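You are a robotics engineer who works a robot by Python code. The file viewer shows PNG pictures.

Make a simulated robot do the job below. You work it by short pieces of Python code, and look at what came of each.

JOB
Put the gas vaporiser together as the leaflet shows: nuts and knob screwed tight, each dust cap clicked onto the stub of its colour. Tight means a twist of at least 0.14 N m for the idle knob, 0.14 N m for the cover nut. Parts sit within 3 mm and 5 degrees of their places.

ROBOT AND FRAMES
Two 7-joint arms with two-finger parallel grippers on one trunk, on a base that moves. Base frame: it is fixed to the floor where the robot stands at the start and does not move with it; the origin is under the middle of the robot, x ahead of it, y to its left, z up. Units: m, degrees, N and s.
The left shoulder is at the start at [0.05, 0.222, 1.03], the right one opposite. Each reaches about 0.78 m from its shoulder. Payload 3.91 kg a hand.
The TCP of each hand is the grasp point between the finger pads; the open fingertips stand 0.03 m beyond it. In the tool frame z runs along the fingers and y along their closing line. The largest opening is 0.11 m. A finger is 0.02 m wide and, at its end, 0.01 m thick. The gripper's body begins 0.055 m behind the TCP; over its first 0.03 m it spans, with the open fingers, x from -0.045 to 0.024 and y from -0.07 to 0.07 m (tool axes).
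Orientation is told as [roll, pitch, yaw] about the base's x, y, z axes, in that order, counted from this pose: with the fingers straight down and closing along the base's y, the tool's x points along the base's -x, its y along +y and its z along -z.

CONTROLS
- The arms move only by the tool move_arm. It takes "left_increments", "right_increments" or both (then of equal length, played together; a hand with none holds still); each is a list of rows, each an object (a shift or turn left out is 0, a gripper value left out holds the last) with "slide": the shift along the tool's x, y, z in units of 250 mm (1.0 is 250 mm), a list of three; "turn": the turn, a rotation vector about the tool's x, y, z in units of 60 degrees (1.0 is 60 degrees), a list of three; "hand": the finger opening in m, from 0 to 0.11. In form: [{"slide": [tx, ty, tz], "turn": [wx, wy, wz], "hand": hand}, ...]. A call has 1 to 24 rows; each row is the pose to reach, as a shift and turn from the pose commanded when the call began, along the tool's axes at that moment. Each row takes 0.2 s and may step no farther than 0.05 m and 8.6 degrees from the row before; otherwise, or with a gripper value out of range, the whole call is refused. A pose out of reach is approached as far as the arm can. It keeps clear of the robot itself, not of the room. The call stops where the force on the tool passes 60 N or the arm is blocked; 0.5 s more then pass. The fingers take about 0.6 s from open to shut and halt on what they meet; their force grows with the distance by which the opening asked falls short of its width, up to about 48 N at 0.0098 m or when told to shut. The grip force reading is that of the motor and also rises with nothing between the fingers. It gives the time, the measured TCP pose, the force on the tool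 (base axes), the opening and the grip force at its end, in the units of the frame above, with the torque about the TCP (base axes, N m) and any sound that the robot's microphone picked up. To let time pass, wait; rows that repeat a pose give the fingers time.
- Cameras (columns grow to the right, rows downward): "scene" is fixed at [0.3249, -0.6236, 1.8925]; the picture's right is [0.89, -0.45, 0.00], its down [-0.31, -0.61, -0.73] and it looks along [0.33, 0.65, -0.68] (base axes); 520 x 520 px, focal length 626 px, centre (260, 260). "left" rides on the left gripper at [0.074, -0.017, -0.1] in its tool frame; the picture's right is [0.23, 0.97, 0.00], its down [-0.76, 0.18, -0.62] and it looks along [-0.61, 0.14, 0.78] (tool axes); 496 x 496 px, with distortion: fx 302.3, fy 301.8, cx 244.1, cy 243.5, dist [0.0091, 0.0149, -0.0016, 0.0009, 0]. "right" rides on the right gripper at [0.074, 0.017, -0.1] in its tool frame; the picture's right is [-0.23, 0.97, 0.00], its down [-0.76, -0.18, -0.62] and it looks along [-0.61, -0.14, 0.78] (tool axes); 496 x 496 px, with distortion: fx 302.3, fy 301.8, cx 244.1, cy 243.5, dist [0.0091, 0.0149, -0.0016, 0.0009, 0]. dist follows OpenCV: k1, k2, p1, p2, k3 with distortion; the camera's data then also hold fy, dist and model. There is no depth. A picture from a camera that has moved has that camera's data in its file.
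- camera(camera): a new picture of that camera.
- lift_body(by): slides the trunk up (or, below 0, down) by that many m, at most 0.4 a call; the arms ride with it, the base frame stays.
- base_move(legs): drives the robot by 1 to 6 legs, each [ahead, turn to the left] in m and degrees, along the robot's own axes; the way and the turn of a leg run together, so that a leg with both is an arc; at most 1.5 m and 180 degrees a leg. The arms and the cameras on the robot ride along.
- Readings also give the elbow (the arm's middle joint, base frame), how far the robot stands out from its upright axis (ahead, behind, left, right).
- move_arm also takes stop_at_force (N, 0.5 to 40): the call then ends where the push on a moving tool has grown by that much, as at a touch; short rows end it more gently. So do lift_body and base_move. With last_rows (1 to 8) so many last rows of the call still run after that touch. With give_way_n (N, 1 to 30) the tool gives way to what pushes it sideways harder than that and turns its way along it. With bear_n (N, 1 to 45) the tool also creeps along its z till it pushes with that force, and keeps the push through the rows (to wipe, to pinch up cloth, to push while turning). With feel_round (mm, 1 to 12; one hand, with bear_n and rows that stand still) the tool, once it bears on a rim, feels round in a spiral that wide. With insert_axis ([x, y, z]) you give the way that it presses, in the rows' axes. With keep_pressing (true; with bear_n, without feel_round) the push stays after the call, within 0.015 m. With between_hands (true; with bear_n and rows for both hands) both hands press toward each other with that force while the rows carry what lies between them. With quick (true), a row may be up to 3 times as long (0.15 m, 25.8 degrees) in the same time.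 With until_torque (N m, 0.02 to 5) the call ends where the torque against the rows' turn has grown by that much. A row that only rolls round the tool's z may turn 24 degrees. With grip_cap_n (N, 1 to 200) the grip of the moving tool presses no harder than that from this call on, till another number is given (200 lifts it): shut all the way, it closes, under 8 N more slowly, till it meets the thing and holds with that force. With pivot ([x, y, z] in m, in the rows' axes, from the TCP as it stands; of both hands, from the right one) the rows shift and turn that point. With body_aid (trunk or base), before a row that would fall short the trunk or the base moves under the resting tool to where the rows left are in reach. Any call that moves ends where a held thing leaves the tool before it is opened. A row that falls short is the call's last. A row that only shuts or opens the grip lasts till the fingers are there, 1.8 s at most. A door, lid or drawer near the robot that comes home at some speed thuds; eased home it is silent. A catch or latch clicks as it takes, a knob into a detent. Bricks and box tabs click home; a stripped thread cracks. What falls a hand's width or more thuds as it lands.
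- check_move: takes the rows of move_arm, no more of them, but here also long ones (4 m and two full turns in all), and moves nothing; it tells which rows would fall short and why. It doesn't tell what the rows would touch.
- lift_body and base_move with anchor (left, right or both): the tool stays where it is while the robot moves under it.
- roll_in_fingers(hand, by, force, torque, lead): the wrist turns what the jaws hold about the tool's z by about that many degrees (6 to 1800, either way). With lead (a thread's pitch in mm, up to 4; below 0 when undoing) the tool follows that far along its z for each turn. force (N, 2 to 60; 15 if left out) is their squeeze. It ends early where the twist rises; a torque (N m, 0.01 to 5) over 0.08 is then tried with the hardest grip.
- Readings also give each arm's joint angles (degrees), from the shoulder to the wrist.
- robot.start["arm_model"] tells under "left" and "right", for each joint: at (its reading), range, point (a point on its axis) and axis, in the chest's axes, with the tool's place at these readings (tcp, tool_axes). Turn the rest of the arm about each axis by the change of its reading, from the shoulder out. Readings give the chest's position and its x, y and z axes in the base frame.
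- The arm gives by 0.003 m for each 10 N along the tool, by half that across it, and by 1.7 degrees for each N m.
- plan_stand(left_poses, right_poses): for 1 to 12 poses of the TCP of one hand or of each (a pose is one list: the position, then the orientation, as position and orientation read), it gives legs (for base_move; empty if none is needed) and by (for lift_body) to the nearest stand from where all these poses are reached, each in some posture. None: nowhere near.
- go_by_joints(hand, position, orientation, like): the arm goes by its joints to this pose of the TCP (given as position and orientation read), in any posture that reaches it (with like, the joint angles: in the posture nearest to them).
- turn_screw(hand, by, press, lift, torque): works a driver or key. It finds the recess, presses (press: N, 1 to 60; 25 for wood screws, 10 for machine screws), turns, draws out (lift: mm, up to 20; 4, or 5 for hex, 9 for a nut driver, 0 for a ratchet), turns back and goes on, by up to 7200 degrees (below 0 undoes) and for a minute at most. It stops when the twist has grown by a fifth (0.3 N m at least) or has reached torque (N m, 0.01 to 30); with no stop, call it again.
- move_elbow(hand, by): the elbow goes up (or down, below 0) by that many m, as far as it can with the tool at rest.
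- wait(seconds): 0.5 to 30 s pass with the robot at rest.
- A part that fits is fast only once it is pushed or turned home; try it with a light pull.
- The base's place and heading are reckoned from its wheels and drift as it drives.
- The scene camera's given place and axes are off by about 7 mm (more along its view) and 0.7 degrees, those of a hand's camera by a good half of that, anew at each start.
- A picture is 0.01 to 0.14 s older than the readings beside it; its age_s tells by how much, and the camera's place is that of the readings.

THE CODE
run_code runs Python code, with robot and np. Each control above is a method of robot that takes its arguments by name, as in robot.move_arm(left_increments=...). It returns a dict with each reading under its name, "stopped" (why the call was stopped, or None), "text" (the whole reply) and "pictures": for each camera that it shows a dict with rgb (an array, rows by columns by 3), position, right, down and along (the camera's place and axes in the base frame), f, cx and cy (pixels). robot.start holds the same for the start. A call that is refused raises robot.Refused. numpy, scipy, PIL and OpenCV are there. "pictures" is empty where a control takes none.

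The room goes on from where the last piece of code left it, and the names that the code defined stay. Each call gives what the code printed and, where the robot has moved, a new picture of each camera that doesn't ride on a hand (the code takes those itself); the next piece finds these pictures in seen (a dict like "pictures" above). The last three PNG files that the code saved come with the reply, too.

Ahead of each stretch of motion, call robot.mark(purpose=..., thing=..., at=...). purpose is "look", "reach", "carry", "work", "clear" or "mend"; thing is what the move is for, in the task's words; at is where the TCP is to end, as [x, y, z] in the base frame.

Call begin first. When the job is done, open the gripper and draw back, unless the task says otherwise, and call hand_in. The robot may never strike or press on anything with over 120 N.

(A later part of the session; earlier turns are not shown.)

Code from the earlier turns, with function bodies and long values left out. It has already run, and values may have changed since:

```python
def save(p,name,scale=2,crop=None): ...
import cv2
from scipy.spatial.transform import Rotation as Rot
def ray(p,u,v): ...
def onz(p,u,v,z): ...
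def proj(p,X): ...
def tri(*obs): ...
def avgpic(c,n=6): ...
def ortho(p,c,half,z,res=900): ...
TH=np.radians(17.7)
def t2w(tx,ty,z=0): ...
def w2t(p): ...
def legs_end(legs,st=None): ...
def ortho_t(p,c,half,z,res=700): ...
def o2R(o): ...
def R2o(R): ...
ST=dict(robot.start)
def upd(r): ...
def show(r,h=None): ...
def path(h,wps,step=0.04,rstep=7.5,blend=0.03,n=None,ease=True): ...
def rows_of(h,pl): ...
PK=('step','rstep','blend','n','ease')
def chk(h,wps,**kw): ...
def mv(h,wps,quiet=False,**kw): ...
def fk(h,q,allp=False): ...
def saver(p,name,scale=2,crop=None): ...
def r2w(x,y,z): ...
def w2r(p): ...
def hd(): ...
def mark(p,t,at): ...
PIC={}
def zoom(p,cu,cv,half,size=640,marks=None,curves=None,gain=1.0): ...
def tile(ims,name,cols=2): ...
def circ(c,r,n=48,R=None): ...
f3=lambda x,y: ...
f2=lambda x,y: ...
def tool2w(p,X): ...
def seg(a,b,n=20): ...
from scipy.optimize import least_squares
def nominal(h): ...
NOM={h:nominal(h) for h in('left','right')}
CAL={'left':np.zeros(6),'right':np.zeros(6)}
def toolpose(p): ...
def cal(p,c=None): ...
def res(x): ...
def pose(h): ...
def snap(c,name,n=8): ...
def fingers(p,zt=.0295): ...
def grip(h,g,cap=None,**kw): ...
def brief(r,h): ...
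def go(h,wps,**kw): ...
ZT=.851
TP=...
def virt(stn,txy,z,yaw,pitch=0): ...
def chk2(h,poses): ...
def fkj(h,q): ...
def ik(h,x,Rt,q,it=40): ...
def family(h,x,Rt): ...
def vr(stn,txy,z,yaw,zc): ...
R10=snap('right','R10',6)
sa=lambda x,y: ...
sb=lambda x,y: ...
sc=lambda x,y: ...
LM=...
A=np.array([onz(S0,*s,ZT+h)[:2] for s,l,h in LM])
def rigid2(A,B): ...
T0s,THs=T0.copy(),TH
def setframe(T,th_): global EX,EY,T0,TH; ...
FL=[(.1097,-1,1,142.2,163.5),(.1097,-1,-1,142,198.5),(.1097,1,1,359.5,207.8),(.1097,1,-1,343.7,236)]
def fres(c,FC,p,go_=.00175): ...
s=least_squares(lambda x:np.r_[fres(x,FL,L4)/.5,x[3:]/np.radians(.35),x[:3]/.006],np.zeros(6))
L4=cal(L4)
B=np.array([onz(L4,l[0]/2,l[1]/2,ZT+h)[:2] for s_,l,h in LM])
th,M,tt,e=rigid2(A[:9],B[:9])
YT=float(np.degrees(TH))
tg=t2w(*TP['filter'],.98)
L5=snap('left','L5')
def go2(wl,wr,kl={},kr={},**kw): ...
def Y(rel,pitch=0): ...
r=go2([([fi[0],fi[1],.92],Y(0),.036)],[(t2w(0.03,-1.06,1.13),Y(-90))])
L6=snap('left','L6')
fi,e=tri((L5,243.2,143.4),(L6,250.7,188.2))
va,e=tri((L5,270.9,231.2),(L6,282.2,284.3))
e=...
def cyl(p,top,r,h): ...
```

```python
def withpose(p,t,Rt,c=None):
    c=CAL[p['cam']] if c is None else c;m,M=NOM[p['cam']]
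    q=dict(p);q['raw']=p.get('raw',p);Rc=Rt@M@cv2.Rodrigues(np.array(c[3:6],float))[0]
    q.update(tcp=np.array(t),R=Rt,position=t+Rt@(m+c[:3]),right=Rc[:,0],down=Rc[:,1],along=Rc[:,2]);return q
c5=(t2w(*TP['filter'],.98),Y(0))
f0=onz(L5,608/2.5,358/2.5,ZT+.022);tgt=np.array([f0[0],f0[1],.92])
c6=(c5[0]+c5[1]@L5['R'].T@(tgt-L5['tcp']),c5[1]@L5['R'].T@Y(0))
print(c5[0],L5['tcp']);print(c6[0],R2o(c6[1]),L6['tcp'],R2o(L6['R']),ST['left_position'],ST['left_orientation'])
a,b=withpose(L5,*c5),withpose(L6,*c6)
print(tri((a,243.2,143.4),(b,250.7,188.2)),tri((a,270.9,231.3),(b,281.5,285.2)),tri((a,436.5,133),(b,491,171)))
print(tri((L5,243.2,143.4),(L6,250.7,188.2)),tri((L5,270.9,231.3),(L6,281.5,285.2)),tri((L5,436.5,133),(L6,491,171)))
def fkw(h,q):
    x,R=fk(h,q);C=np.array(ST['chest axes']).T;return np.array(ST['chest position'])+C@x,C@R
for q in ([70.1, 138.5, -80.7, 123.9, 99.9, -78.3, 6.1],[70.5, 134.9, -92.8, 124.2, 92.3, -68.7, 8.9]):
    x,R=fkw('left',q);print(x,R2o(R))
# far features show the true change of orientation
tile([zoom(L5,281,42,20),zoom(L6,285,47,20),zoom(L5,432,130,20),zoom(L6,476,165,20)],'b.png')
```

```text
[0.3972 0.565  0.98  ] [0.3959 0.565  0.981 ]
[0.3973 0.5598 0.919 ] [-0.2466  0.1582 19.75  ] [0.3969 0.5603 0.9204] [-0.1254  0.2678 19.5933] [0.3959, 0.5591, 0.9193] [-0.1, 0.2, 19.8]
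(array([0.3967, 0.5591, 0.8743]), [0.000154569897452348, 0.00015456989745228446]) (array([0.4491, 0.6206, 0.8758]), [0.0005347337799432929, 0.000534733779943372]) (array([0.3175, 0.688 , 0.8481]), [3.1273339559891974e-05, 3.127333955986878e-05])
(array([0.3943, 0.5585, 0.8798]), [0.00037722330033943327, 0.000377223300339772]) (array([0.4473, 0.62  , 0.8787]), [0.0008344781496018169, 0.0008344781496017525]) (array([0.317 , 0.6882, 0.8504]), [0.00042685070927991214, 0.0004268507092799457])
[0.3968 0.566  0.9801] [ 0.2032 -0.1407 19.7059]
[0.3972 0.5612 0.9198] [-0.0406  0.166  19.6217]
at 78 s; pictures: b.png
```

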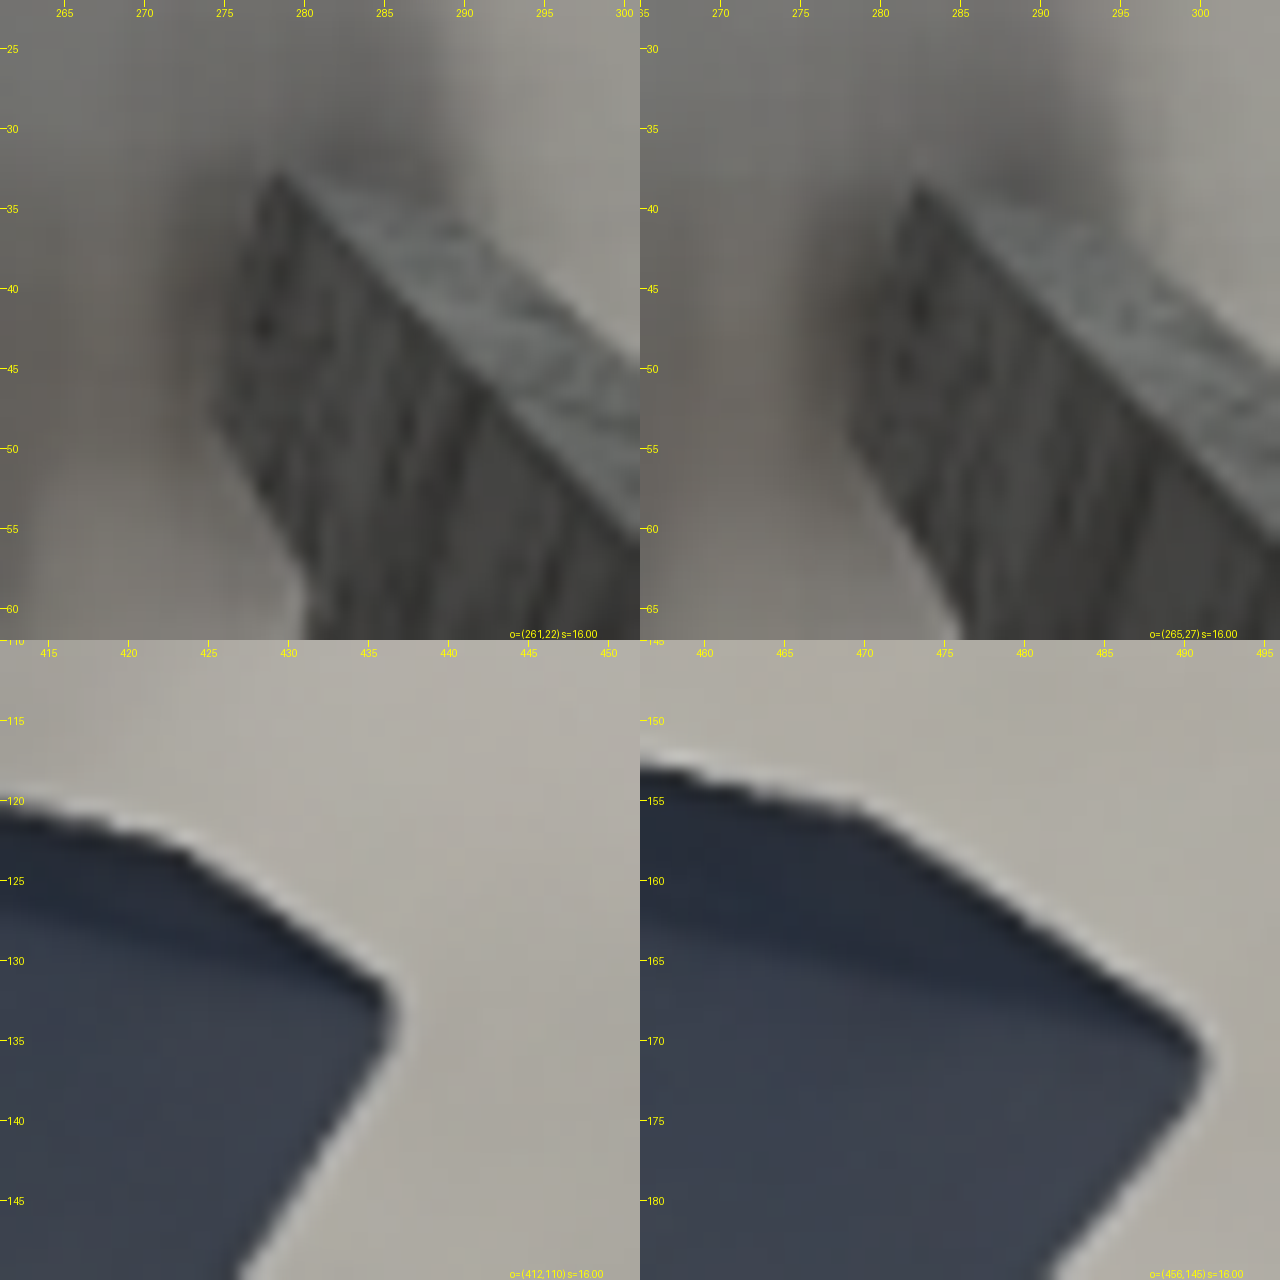

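```python
def campose(h):
    p=dict(robot.camera(camera=h)['pictures'][h]);p['cam']=h
    return toolpose(p)
def meas(h):
    L_=[campose(h),(np.array(ST[h+'_position'],float),o2R(ST[h+'_orientation'])),fkw(h,ST[h+'_joint angles'])]
    return np.mean([l[0] for l in L_],0),Rot.from_matrix([l[1] for l in L_]).mean().as_matrix()
CMD={'left':c6,'right':None}
def pose(h): return CMD[h] if CMD[h] is not None else meas(h)
def mv(h,wps,quiet=False,**kw):
    CMD[h]=pose(h)
    pl=path(h,wps,**{k:kw.pop(k) for k in PK if k in kw})
    while pl:
        k=len(pl) if len(pl)<=24 else int(np.ceil(len(pl)/np.ceil(len(pl)/24)))
        r=upd(robot.move_arm(**{h+'_increments':rows_of(h,pl[:k])},**kw));CMD[h]=pl[k-1][:2];pl=pl[k:]
        if r['stopped'] or 'short' in r['text']: CMD[h]=None;break
    if any(k in kw for k in('bear_n','give_way_n')): CMD[h]=None
    if not quiet: show(r,h)
    return r
def go2(wl,wr,kl={},kr={},**kw):
    for h in CMD: CMD[h]=pose(h)
    n=max(len(path('left',wl,**kl)),len(path('right',wr,**kr)));a=path('left',wl,n=n,**kl);b=path('right',wr,n=n,**kr)
    r=upd(robot.move_arm(left_increments=rows_of('left',a),right_increments=rows_of('right',b),**kw))
    CMD['left'],CMD['right']=(None,None) if r['stopped'] or 'short' in r['text'] else (a[-1][:2],b[-1][:2])
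    brief(r,'left');brief(r,'right');return r
def brief(r,h):
    t,R=meas(h)
    print('t',r['clock'],'tcp',t,R2o(R).round(2),'' if CMD[h] is None else f'meas-cmd {((t-CMD[h][0])*1000).round(1)}','F',r[h+'_wrist_force'],'M',r[h+'_moment'],'gap',r[h+'_finger_gap'],r[h+'_finger_force'],'q',r[h+'_joint angles'],'elbow',w2t(r[h+'_elbow']).round(2),'stop',r['stopped'])
    o='right' if h=='left' else 'left'
    for l in r['text'].split('\n'):
        if not l.startswith(('clock',o,h+'_pos',h+'_ori',h+'_wrist_force:',h+'_moment',h+'_finger',h+'_joint',h+'_elbow','trunk travel','robot x','stands out','chest')): print('   ',l)
def snap(c,name,n=8):
    rs=[robot.camera(camera=c) for i in range(n)]
    p=dict(rs[-1]['pictures'][c]);p['rgb']=np.mean([q['pictures'][c]['rgb'].astype(float) for q in rs],0).round().astype(np.uint8)
    p['cam']=c;p['base']=list(ST['robot x, y, heading'])
    if c!='scene':
        p['gap']=ST[c+'_finger_gap'];t,R=meas(c);p['meas']=(t,R);p['cmd']=CMD[c]
        p=withpose(p,t,R)
    PIC[name]=p;return p
def cal(p,c=None): return withpose(p,p['tcp'],p['R'],c)
L6=PIC['L6']=withpose(L6,*meas('left'))
fi=onz(L6,250.7,188.2,.875);print(fi)
tg=np.array([fi[0],fi[1],.8955]);mark('reach','filter',tg)
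r=go('left',[(tg,Y(0),.03)],step=.012,stop_at_force=5)
L7=snap('left','L7')
zoom(L7,250,200,50,800,curves=fingers(L7)+cyl(L7,fi,.008,.022),gain=1.5).save('a.png')
```

```text
[0.3962 0.5595 0.875 ]
t 79.6 tcp [0.3976 0.5585 0.8963] [-0.07  0.16 19.63] meas-cmd [ 1.4 -1.   0.8] F [-0.3, -0.8, 0.1] M [0.01, -0.04, 0.02] gap 0.03 0.1 q [70.2, 132.9, -97.4, 123.6, 89.4, -64.4, 10.2] elbow [-0.24 -0.11  1.21] stop None
    left joints allow a turn about the tool's z of: [180.0, -160.0]
at 80 s; pictures: scene, a.png
```

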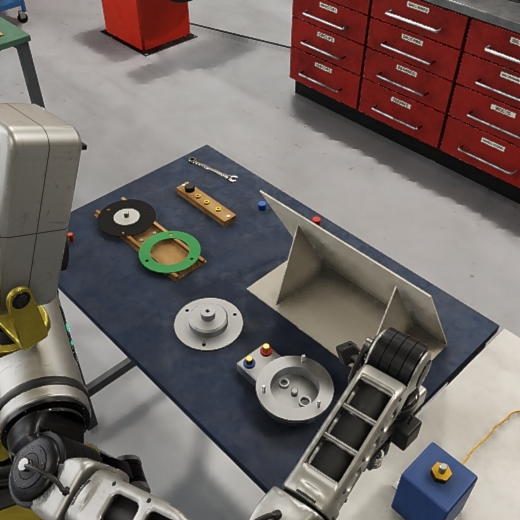

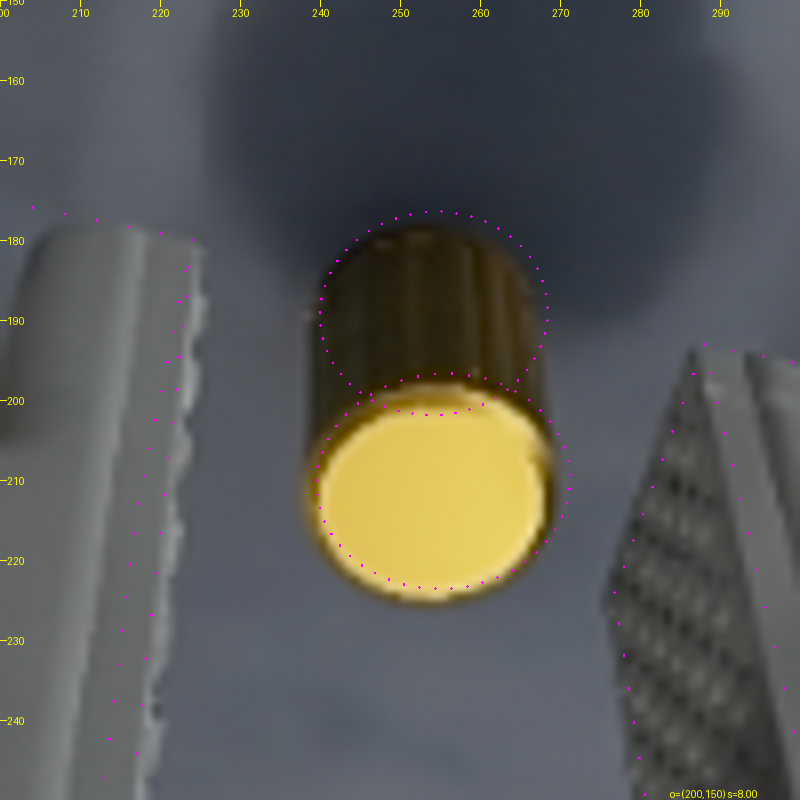

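```python
print(tri((L5,243.2,143.4),(L6,250.7,188.2),(L7,253.9,212.4)))
r=grip('left',0.0,20)
L8=snap('left','L8')
zoom(L8,250,200,40,640,curves=fingers(L8)+cyl(L8,fi,.008,.022),gain=1.5).save('a.png')
t,R=pose('left')
W=[(t+[0,0,.07],),(t2w(.12,-.35,1.0),Y(-30)),(t2w(.15,-.78,1.02),Y(-90))]
chk('left',W)
```

```text
(array([0.3946, 0.5583, 0.8793]), [0.0007239878978599579, 0.0002678922506825704, 0.0008151693567362472])
t 80.8 tcp [0.3976 0.5584 0.8963] [-0.07  0.16 19.66] meas-cmd [ 1.4 -1.1  0.8] F [-0.9, 0.1, 0.4] M [-0.01, 0.0, 0.02] gap 0.0146 17.6 q [70.2, 132.9, -97.4, 123.6, 89.4, -64.4, 10.3] elbow [-0.24 -0.11  1.21] stop None
    left_mean force: [0.15, 0.06, 0.12]
    left joints allow a turn about the tool's z of: [180.0, -160.0]
rows 20
every row is in reach
at 81 s; pictures: scene, a.png
```

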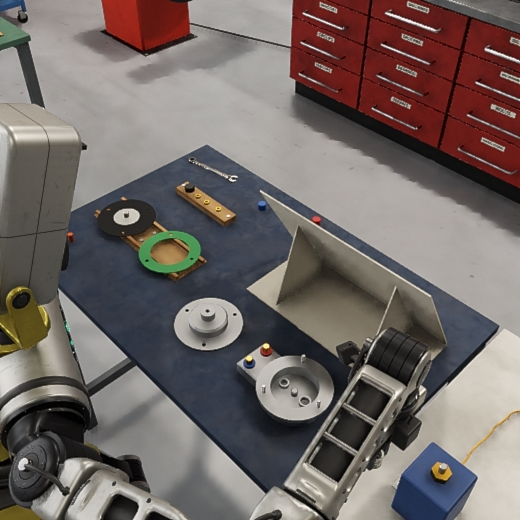

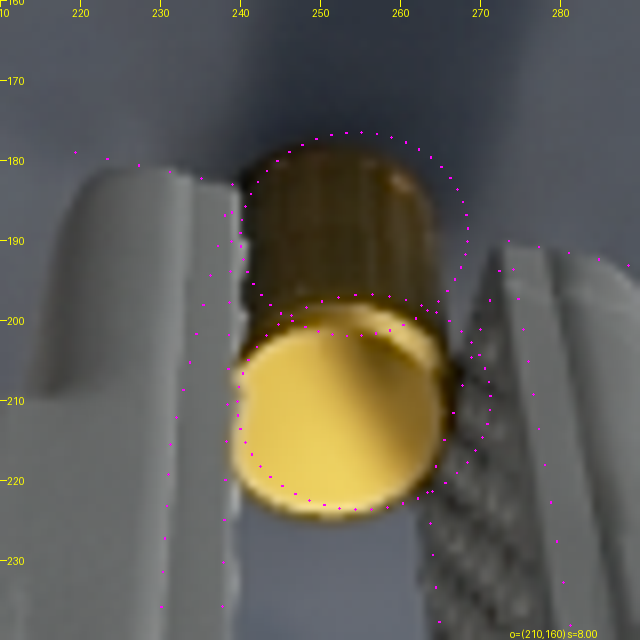

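```python
mark('carry','filter',t2w(.149,-.836,.915))
W=[(t+[0,0,.07],),(t2w(.12,-.35,1.0),Y(-30)),(t2w(.15,-.745,1.0),Y(-90))]
r=go('left',W)
L9=snap('left','L9');save(L9,'a.png',2.5,(0,0,496,340))
```

```text
t 85.0 tcp [0.721  0.0277 1.0018] [  0.08  -0.01 -70.25] meas-cmd [-1.8 -1.5  1.8] F [-0.1, -0.4, -0.2] M [0.05, 0.0, 0.0] gap 0.0146 17.4 q [87.9, 10.3, -79.6, 82.6, 86.6, -99.7, 2.3] elbow [ 0.14 -0.46  1.14] stop None
    left joints allow a turn about the tool's z of: [170.0, -170.0]
at 85 s; pictures: scene, a.png
```

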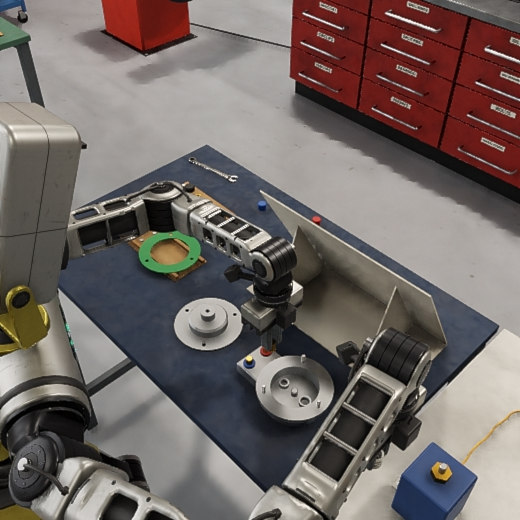

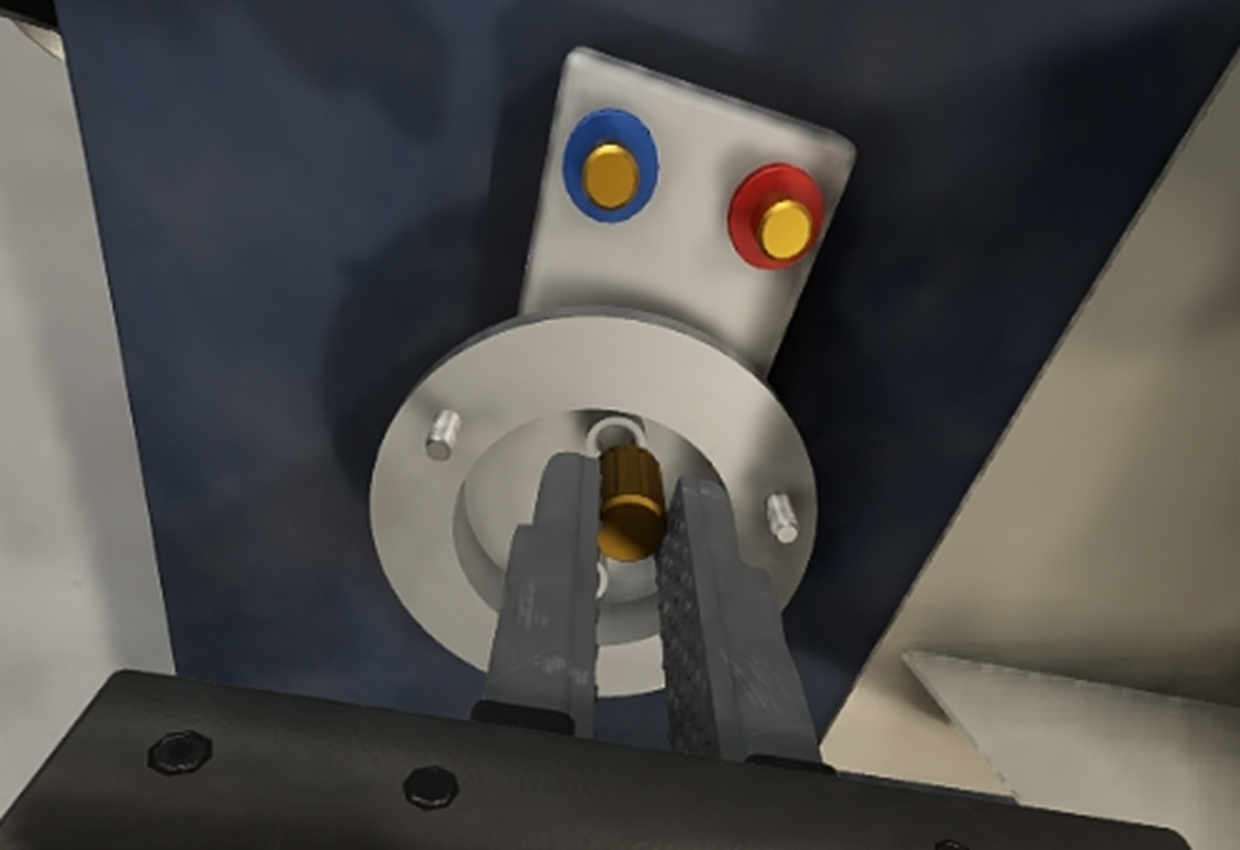

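```python
r=go('left',[(t2w(.149,-.836,.97),Y(-90))])
L10=snap('left','L10');save(L10,'a.png',2.5,(0,0,496,340))
```

```text
t 86.2 tcp [ 0.7519 -0.0588  0.9724] [  0.03   0.01 -70.07] meas-cmd [-0.6 -2.   2.4] F [-0.6, -0.2, -0.2] M [-0.01, -0.02, -0.03] gap 0.0146 17.0 q [86.8, -9.5, -81.6, 54.4, 82.2, -95.4, -6.0] elbow [ 0.1  -0.55  1.14] stop None
    left joints allow a turn about the tool's z of: [160.0, -180.0]
at 86 s; pictures: scene, a.png
```

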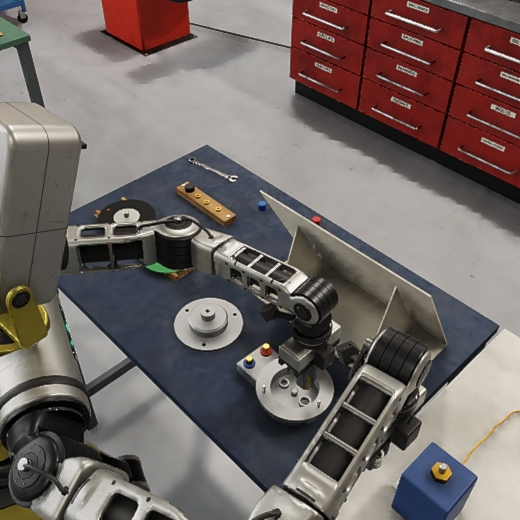

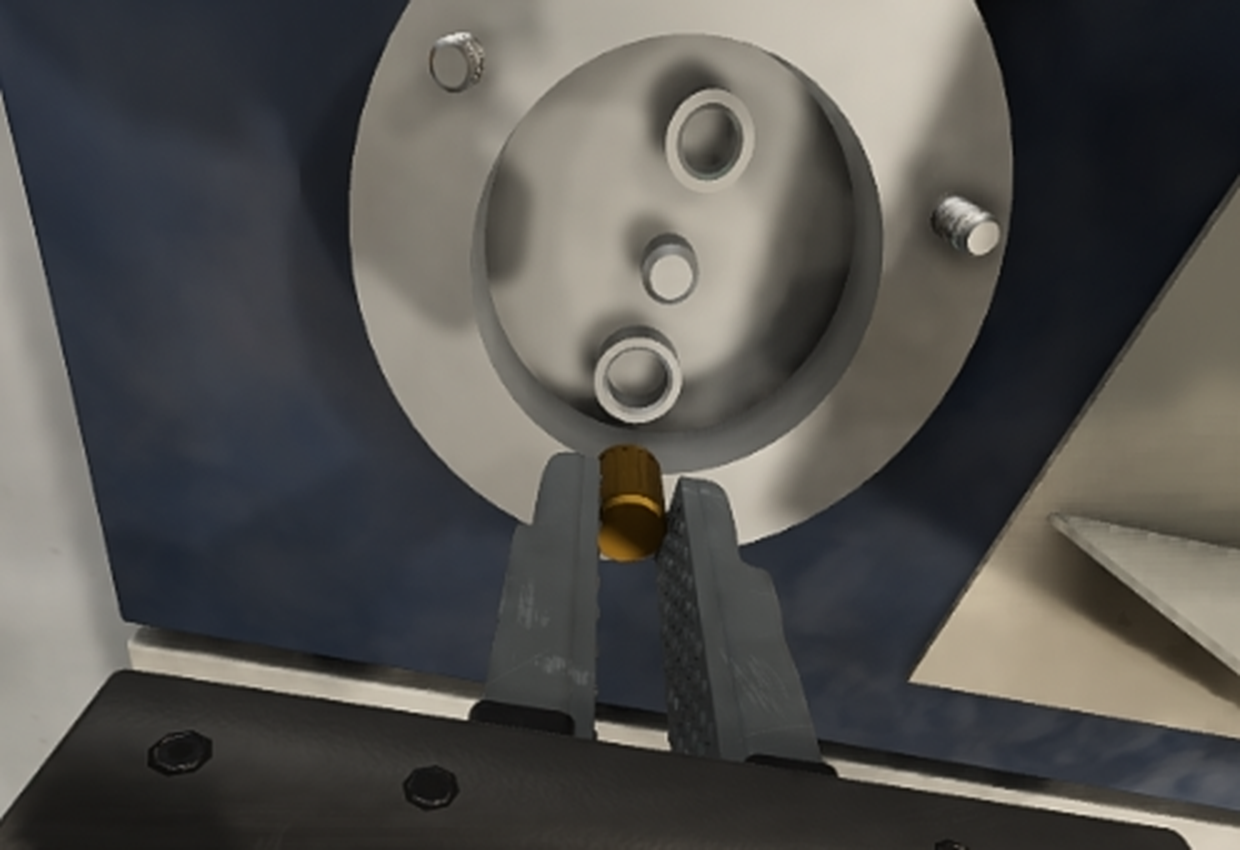

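```python
from scipy.ndimage import map_coordinates, gaussian_filter
def handmask(p,extra=None):
    m=np.ones((p['rgb'].shape[0],p['rgb'].shape[1]),np.uint8)
    if p['cam']=='scene': return m
    for s in(-1,1):
        y=p['gap']/2
        X=np.array([[x,s*(y+dy),z] for x in(-.011,.011) for dy,z in((-.0003,.031),(.012,.031),(.0165,.012),(.02,-.05),(-.0003,-.05))])
        cv2.fillConvexPoly(m,cv2.convexHull(proj(p,tool2w(p,X)).round().astype(np.int32)),0)
    poly=[[0,250],[60,250],[70,264],[496,322],[496,496],[0,496]] if p['cam']=='left' else [[0,315],[496,255],[496,496],[0,496]]
    cv2.fillPoly(m,[np.array(poly,np.int32)],0)
    if extra is not None:
        for e in extra: cv2.fillPoly(m,[np.array(e,np.int32)],0)
    return m
def pert(p,d,c=None):
    if p['cam']=='scene':
        q=dict(p);Rd=cv2.Rodrigues(np.array(d[3:6],float))[0];q.update(position=p['position']+d[:3],right=Rd@p['right'],down=Rd@p['down'],along=Rd@p['along']);return q
    return withpose(p,p['tcp']+d[:3],cv2.Rodrigues(np.array(d[3:6],float))[0]@p['R'],c)
def edges(p,q,X,mask,rng=3,thr=3):
    """X: closed curve (n,3). returns idx, edge point, normal, strength"""
    uv=proj(q,X);tg=np.roll(uv,-1,0)-np.roll(uv,1,0);nr=np.c_[tg[:,1],-tg[:,0]];nr/=np.linalg.norm(nr,axis=1)[:,None]+1e-12
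    H,W=mask.shape;ok=(uv[:,0]>rng+2)&(uv[:,0]<W-rng-2)&(uv[:,1]>rng+2)&(uv[:,1]<H-rng-2)
    ok[ok]=mask[uv[ok,1].astype(int),uv[ok,0].astype(int)]>0
    if 'sm' not in p: p['sm']=gaussian_filter(255*(np.asarray(p['rgb']).astype(float)/255)**p.get('gam',1),(.5,.5,0))
    s=np.arange(-rng-.5,rng+.51,.25);idx=np.where(ok)[0]
    if len(idx)==0: return idx,np.zeros((0,2)),np.zeros((0,2)),np.zeros(0)
    Q=uv[idx,None,:]+s[None,:,None]*nr[idx,None,:]
    I=np.stack([map_coordinates(p['sm'][:,:,k],[Q[...,1]-.5,Q[...,0]-.5],order=1) for k in range(3)],-1)
    G=np.linalg.norm(I[:,4:]-I[:,:-4],axis=2)/np.sqrt(3);ss=s[2:-2]
    k=(G*np.exp(-.5*(ss/(rng*.9))**2)).argmax(1);n=np.arange(len(k));g=G[n,k]
    Wt=np.maximum(G-.5*g[:,None],0)*(np.abs(ss[None]-ss[k][:,None])<=1.26);off=(Wt*ss).sum(1)/(Wt.sum(1)+1e-9)
    good=(g>thr)&(k>0)&(k<len(ss)-1)
    return idx[good],(uv[idx]+off[:,None]*nr[idx])[good],nr[idx][good],g[good]
def fit(model,par,views,rngs=(5,3,2,1.5),sp=.0006,sr=.08,calh=None,calsig=(.0015,.3),masks={},extra=None,verbose=True,pts_=()):
    """par: name->(value,sigma); model(P,viewname,q)->dict name->closed curve or point"""
    names=[k for k,v in par.items() if v[1]>0];x0=np.array([par[k][0] for k in names]);sg=np.array([par[k][1] for k in names]);nv=len(views);n=len(names)
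    sig=np.r_[sg,np.concatenate([np.r_[[sp]*3,[np.radians(sr)]*3] if PIC[v]['cam']!='scene' else np.r_[[.05,.05,.01],np.radians([.7,.7,4])] for v in views]),np.r_[[calsig[0]]*3,[np.radians(calsig[1])]*3] if calh else []]
    def unpack(z):
        x=z*sig;P_={k:v[0] for k,v in par.items()};P_.update(zip(names,x0+x[:n]))
        c=CAL[calh]+x[-6:] if calh else None
        return P_,[pert(PIC[v],x[n+6*i:n+6*i+6],c if PIC[v]['cam']==calh else None) for i,v in enumerate(views)],c
    z=np.zeros(len(sig));MK=[handmask(PIC[v],masks.get(v)) for v in views]
    for rng in rngs:
        P_,Q,c=unpack(z);E=[]
        for i,v in enumerate(views):
            E.append({k:edges(PIC[v],Q[i],X,MK[i],rng) for k,X in model(P_,v,Q[i]).items() if np.ndim(X)==2} if rng else {})
        def res(z,parts=False):
            P_,Q,c=unpack(z);out=[]
            for i,v in enumerate(views):
                Mo=model(P_,v,Q[i])
                for k,(idx,pt,nr,g) in E[i].items():
                    if len(idx): out.append(((proj(Q[i],Mo[k][idx])-pt)*nr).sum(1))
            e=np.concatenate(out) if out else np.zeros(0)
            if parts: return e
            e=np.sign(e)*np.sqrt(np.log1p((e/(.25*max(rng,1.5)))**2))*.25*max(rng,1.5)/.6
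            pe=[(proj(Q[views.index(v)],model(P_,v,Q[views.index(v)])[k])[0]-uv)/s_ for v,k,uv,s_ in pts_]
            return np.r_[e,np.ravel(pe),z,extra(P_,Q,c) if extra else []]
        s=least_squares(res,z,max_nfev=12,diff_step=None);z=s.x
    P_,Q,c=unpack(z);e=res(z,True);sd=np.sqrt(np.diag(np.linalg.inv(s.jac.T@s.jac)))*sig
    if verbose:
        if len(e): print('n',len(e),'median|e|',np.median(np.abs(e)).round(3))
        print('; '.join(f'{k}={P_[k]:.4f}±{sd[i]:.4f}' for i,k in enumerate(names)))
        for i,v in enumerate(views): x=(z*sig)[n+6*i:n+6*i+6];print(' ',v,(x[:3]*1000).round(2),np.degrees(x[3:]).round(2))
        if calh: print('cal',(c[:3]*1000).round(2),np.degrees(c[3:]).round(2),'sd',(sd[-6:-3]*1000).round(2),np.degrees(sd[-3:]).round(2))
    return P_,dict(zip(views,Q)),c
def bp(P_,a,b,z):
    th=np.radians(P_['yaw']);return np.array([P_['x']+a*np.cos(th)-b*np.sin(th),P_['y']+a*np.sin(th)+b*np.cos(th),P_['z']+z])
def stud(P_,i,z):
    a=np.radians([30,150,270][i]+P_.get(f'da{i}',0));return bp(P_,P_['Rs']*np.cos(a),P_['Rs']*np.sin(a),z)
def body(P_,v=None,q=None):
    c=bp(P_,0,0,0);big=bp(P_,0,-P_['s'],-P_['ds']);sm=bp(P_,0,P_['s'],-P_['ds2']);po=bp(P_,0,0,-P_['dp']);bl=bp(P_,-P_['sx'],P_['sy'],P_['sz']);rd=bp(P_,P_['sx'],P_['sy'],P_['sz'])
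    o={'out':circ(c,P_['R1'],120),'in':circ(c,P_['R2'],90),'big':big,'small':sm,'post':po,'blue':bl,'red':rd,
     'bluering':circ(bl-[0,0,P_['hr']],P_['rr'],36),'redring':circ(rd-[0,0,P_['hr']],P_['rr'],36)}
    for i in range(3): o[f'stud{i}']=stud(P_,i,P_['hs'])
    o.update(bigo=circ(big,P_['bo'],36),bigi=circ(big,P_['bi'],30),smo=circ(sm,P_['so'],36),smi=circ(sm,P_['si'],30),postc=circ(po,P_['pr'],24))
    return o
def overlay(q,Mo,cu,cv,half,size=900,gain=1): return zoom(q,cu,cv,half,size,curves=[proj(q,X) for X in Mo.values() if np.ndim(X)==2],marks=[proj(q,X)[0] for X in Mo.values() if np.ndim(X)==1],gain=gain)
PIC['L4']=L4
BP=dict(x=(.743,.01),y=(-.028,.01),z=(.898,.01),yaw=(YT-1,5),R1=(.075,.003),R2=(.047,.003),s=(.03,.002),ds=(.021,.004),ds2=(.021,.004),dp=(.019,.004),sx=(.023,.002),sy=(.107,.003),sz=(0,.004),hr=(.014,.004),rr=(.012,.002),Rs=(.062,.002),hs=(.015,.003),bo=(.0115,.001),bi=(.0085,.001),so=(.0102,.001),si=(.007,.001),pr=(.005,.001))
pp=[('L4','big',(20.5,120.5),1),('L4','post',(39.5,119),1),('L4','blue',(100.5,98),.7),('L4','red',(113.5,133),.7),
('L9','blue',(244.3,71),.6),('L9','red',(314.6,93.3),.6),('L9','stud1',(175.4,179.3),.6),('L9','stud0',(314.2,212.8),.6),
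('L10','big',(255,151.8),.6),('L10','small',(284,56.5),.6),('L10','post',(268,110),.6),('L10','stud1',(180.6,25.5),.6),('L10','stud0',(393,95),.6)]
fm=[[[236,174],[270,174],[270,228],[236,228]]]
PB,QB,c=fit(body,BP,['L4','L9','L10'],rngs=(0,5,3,2,1.5),masks={'L9':fm,'L10':fm},pts_=pp,calh='left',extra=lambda P_,Q,c:fres(c,FL,L4)/.7)
tile([overlay(QB['L10'],body(PB),275,110,140,700),overlay(QB['L9'],body(PB),245,150,130,700),overlay(QB['L4'],body(PB),65,115,70,700),overlay(QB['L10'],body(PB),265,110,75,700)],'a.png')
```

```text
n 891 median|e| 0.13
x=0.7454±0.0005; y=-0.0283±0.0006; z=0.8942±0.0009; yaw=17.4735±0.1456; R1=0.0751±0.0002; R2=0.0480±0.0001; s=0.0290±0.0001; ds=0.0161±0.0003; ds2=0.0162±0.0003; dp=0.0136±0.0004; sx=0.0232±0.0001; sy=0.1070±0.0004; sz=0.0037±0.0011; hr=0.0155±0.0009; rr=0.0129±0.0001; Rs=0.0623±0.0003; hs=0.0185±0.0005; bo=0.0121±0.0001; bi=0.0095±0.0001; so=0.0075±0.0001; si=0.0075±0.0001; pr=0.0052±0.0001
  L4 [ 0.22  0.19 -0.13] [ 0.02 -0.02  0.01]
  L9 [-0.25  0.13  0.11] [-0.    0.03  0.03]
  L10 [ 0.01 -0.32  0.03] [ 0.01  0.03 -0.02]
cal [ 6.27 -5.16 -8.51] [-0.06 -0.21  0.28] sd [0.38 0.36 0.45] [0.1  0.11 0.11]
at 86 s; pictures: a.png
```

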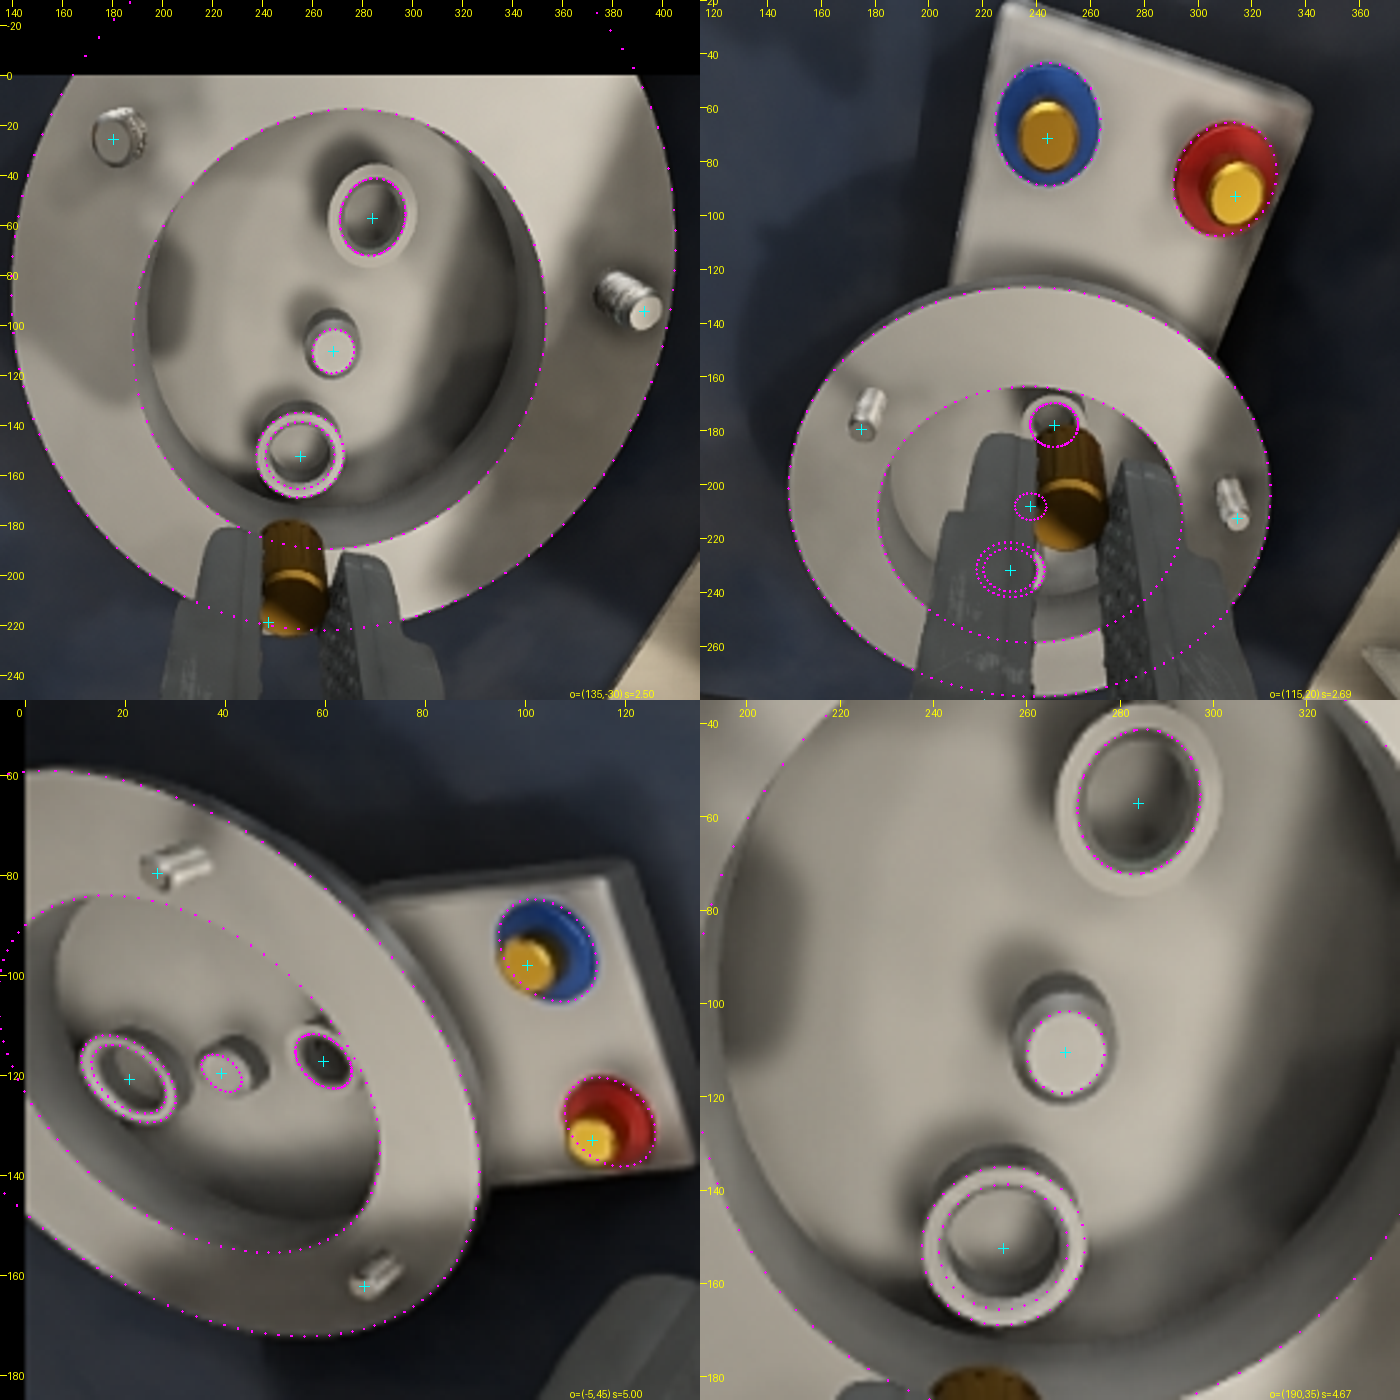

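```python
CAL['left']=c
print('stand corner',tri((QB['L4'],20.5,205.3),(QB['L10'],363.5,272.5)))
PIC['L5']=withpose(L5,np.mean([L5['tcp'],[0.3968,0.566,0.9801]],0),L5['R'])
for k in('L6','L7','L8'): PIC[k]=cal(PIC[k])
def arc(c,r,q,a0=-80,a1=80,n=24):
    d=q['position']-c;a=np.arctan2(d[1],d[0])+np.radians(np.linspace(a0,a1,n))
    X=np.array(c)+np.c_[r*np.cos(a),r*np.sin(a),0*a];return np.vstack([X,X[-2:0:-1]+1e-7])
def small(P_,v,q):
    f=np.array([P_['fx'],P_['fy'],P_['zt']+P_['fh']]);w=np.array([P_['vx'],P_['vy'],P_['zt']+P_['vh']])
    o={'f':f,'ft':circ(f,P_['fr'],40),'fb':arc(f-[0,0,P_['fh']-.0007],.0078,q),'v':w,'c':np.array([P_['cx'],P_['cy'],P_['zt']]),'leg':np.array([P_['lx'],P_['ly'],0])}
    if v!='L7': o.update(vb=arc(w-[0,0,P_['vh']-.0007],.0058,q,n=14))
    return o
SP=dict(fx=(fi[0],.005),fy=(fi[1],.005),fh=(.022,.003),fr=(.007,.001),vx=(.449,.005),vy=(.6206,.005),vh=(.023,.003),zt=(.852,.005),cx=(.317,.01),cy=(.688,.01),lx=(.34,.1),ly=(.65,.1))
pp=[('L5','f',(243.2,143.4),.3),('L6','f',(250.7,188.6),.3),('L7','f',(253.9,212.4),.3),('L5','v',(270.9,231.5),.3),('L6','v',(281.5,285.5),.3),('L5','c',(436.8,132.5),.5),('L6','c',(491.5,170.5),.5),('L5','leg',(278.2,32.8),.3),('L6','leg',(282.5,38.3),.3)]
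PS,QS,_=fit(small,SP,['L5','L6','L7'],rngs=(0,2,1.5),pts_=pp)
tile([overlay(QS[v],small(PS,v,QS[v]),*proj(QS[v],small(PS,v,QS[v])[k]-[0,0,.01])[0],28,500,1.5) for v,k in(('L5','f'),('L7','f'),('L5','v'),('L6','v'))],'a.png')
```

```text
stand corner (array([ 0.9244, -0.1081,  0.8564]), [0.00019528252125549262, 0.0001952825212555325])
n 294 median|e| 0.152
fx=0.3959±0.0006; fy=0.5592±0.0005; fh=0.0238±0.0004; fr=0.0070±0.0001; vx=0.4488±0.0010; vy=0.6212±0.0009; vh=0.0236±0.0004; zt=0.8532±0.0016; cx=0.3172±0.0004; cy=0.6848±0.0015; lx=0.3409±0.0011; ly=0.6465±0.0011
  L5 [ 0.57 -0.49  0.02] [-0.05  0.   -0.03]
  L6 [0.2  0.13 0.09] [ 0.02 -0.04  0.03]
  L7 [-0.77  0.36 -0.13] [ 0.    0.01 -0.  ]
at 86 s; pictures: a.png
```

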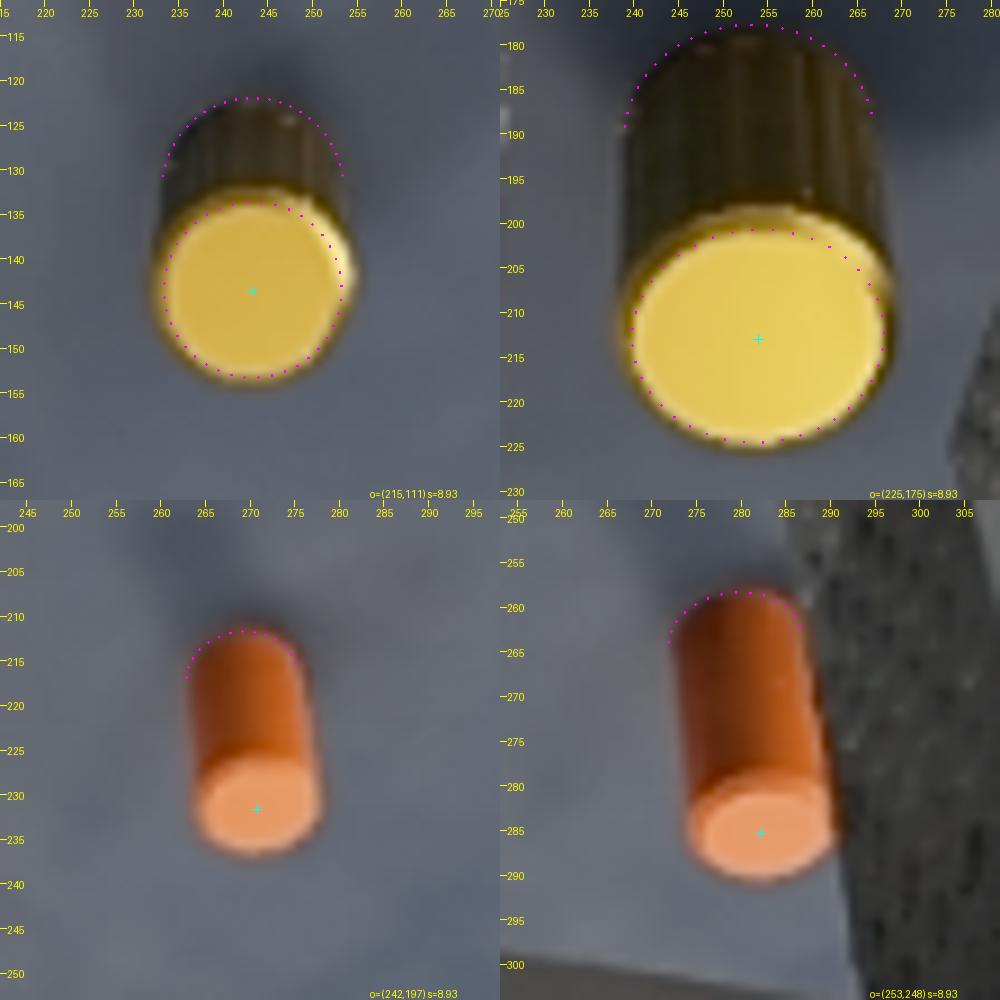

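```python
ZT=.8537;PB['so']=.0101
def intool(q,u,v,z):
    o,d=ray(q,u,v);o=q['R'].T@(o-q['tcp']);d=q['R'].T@d;return o+d*(z-o[2])/d[2]
def locate(v,model=None,P_=None,mask=None,rngs=(4,2.5,1.5),sp=.002,sr=.1,**kw):
    """true pose of the hand in view v, from the known model"""
    P_=PB if P_ is None else P_
    _,Q,_=fit(model or body,{k:(x,0) for k,x in P_.items()},[v],rngs=rngs,sp=sp,sr=sr,masks={v:mask},**kw);return Q[v]
def aim(h,q,hold,target):
    """commanded TCP that brings the held point (tool frame) to the target, given the located view q"""
    return pose(h)[0]+(np.array(target)-tool2w(q,hold)[0])
hf=intool(QB['L10'],250.7,212.4,.0187);print(hf);hf[2]=.0425
big=body(PB)['big'];tg=aim('left',QB['L10'],hf,big+[0,0,.004]);print(big,tg)
mark('carry','filter',tg-[0,0,.014])
r=go('left',[(tg+[0,0,.02],),(tg,)],step=.02,blend=.01)
L11=snap('left','L11');q=locate('L11',mask=fm);print('off',(tool2w(q,hf)[0]-big)*1000)
overlay(q,dict(body(PB),h=circ(tool2w(q,hf-[0,0,.0238])[0],.007)),265,160,150).save('a.png')
```

```text
[ 0.001  -0.001   0.0187]
[ 0.7541 -0.056   0.8781] [ 0.756  -0.0543  0.9222]
t 87.5 tcp [ 0.7562 -0.0552  0.9229] [  0.1   -0.09 -70.12] meas-cmd [ 0.2 -0.9  0.7] F [-0.2, -0.3, -0.5] M [0.01, 0.0, -0.02] gap 0.0146 17.4 q [81.7, -9.1, -83.8, 53.4, 78.9, -91.0, -7.3] elbow [ 0.09 -0.55  1.11] stop None
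    left joints allow a turn about the tool's z of: [160.0, -180.0]
n 248 median|e| 0.117

  L11 [-0.11 -0.07  0.25] [ 0.02  0.07 -0.03]
off [0.7036 1.3112 2.5574]
at 87 s; pictures: scene, a.png
```

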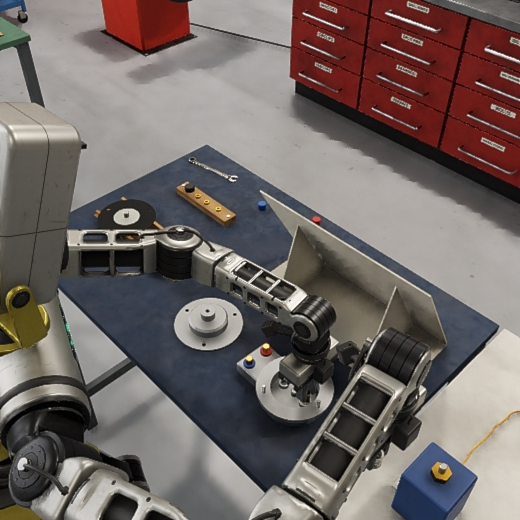

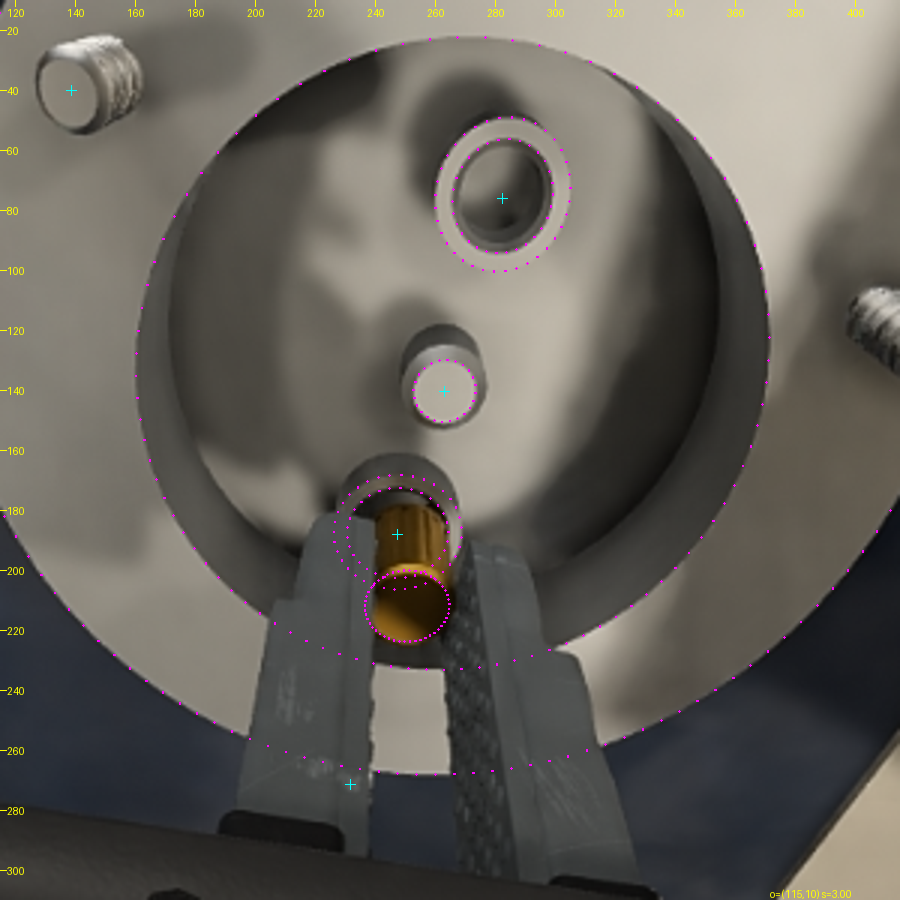

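```python
tg=aim('left',q,hf,big+[0,0,.002])
mark('carry','filter',tg-[0,0,.012])
r=go('left',[(tg,),(tg-[0,0,.016],)],step=.002,blend=0,stop_at_force=6)
L12=snap('left','L12');q=locate('L12',mask=fm);print('off',(tool2w(q,hf)[0]-big)*1000)
overlay(q,dict(body(PB),h=circ(tool2w(q,hf-[0,0,.0238])[0],.007),fl=circ(bp(PB,0,0,-.026),.048)),265,160,130,gain=1.3).save('a.png')
```

```text
t 89.9 tcp [ 0.7553 -0.056   0.9124] [  0.04  -0.03 -70.08]  F [0.4, 0.4, 0.4] M [-0.01, 0.02, -0.03] gap 0.0146 17.4 q [81.8, -9.3, -86.4, 53.1, 80.6, -89.0, -7.1] elbow [ 0.1  -0.55  1.11] stop stopped in row 10 (left hand): the force on the tool changed by as much as was asked; the commanded pose now lies on the row's line, as far along as the tool got
    left joints allow a turn about the tool's z of: [160.0, -180.0]
    stopped in row 10 (left hand): the force on the tool changed by as much as was asked; the commanded pose now lies on the row's line, as far along as the tool got
n 229 median|e| 0.126

  L12 [-0.34 -0.42 -0.51] [ 0.01  0.06 -0.02]
off [-0.4695  0.2085 -8.7292]
at 90 s; pictures: scene, a.png
```

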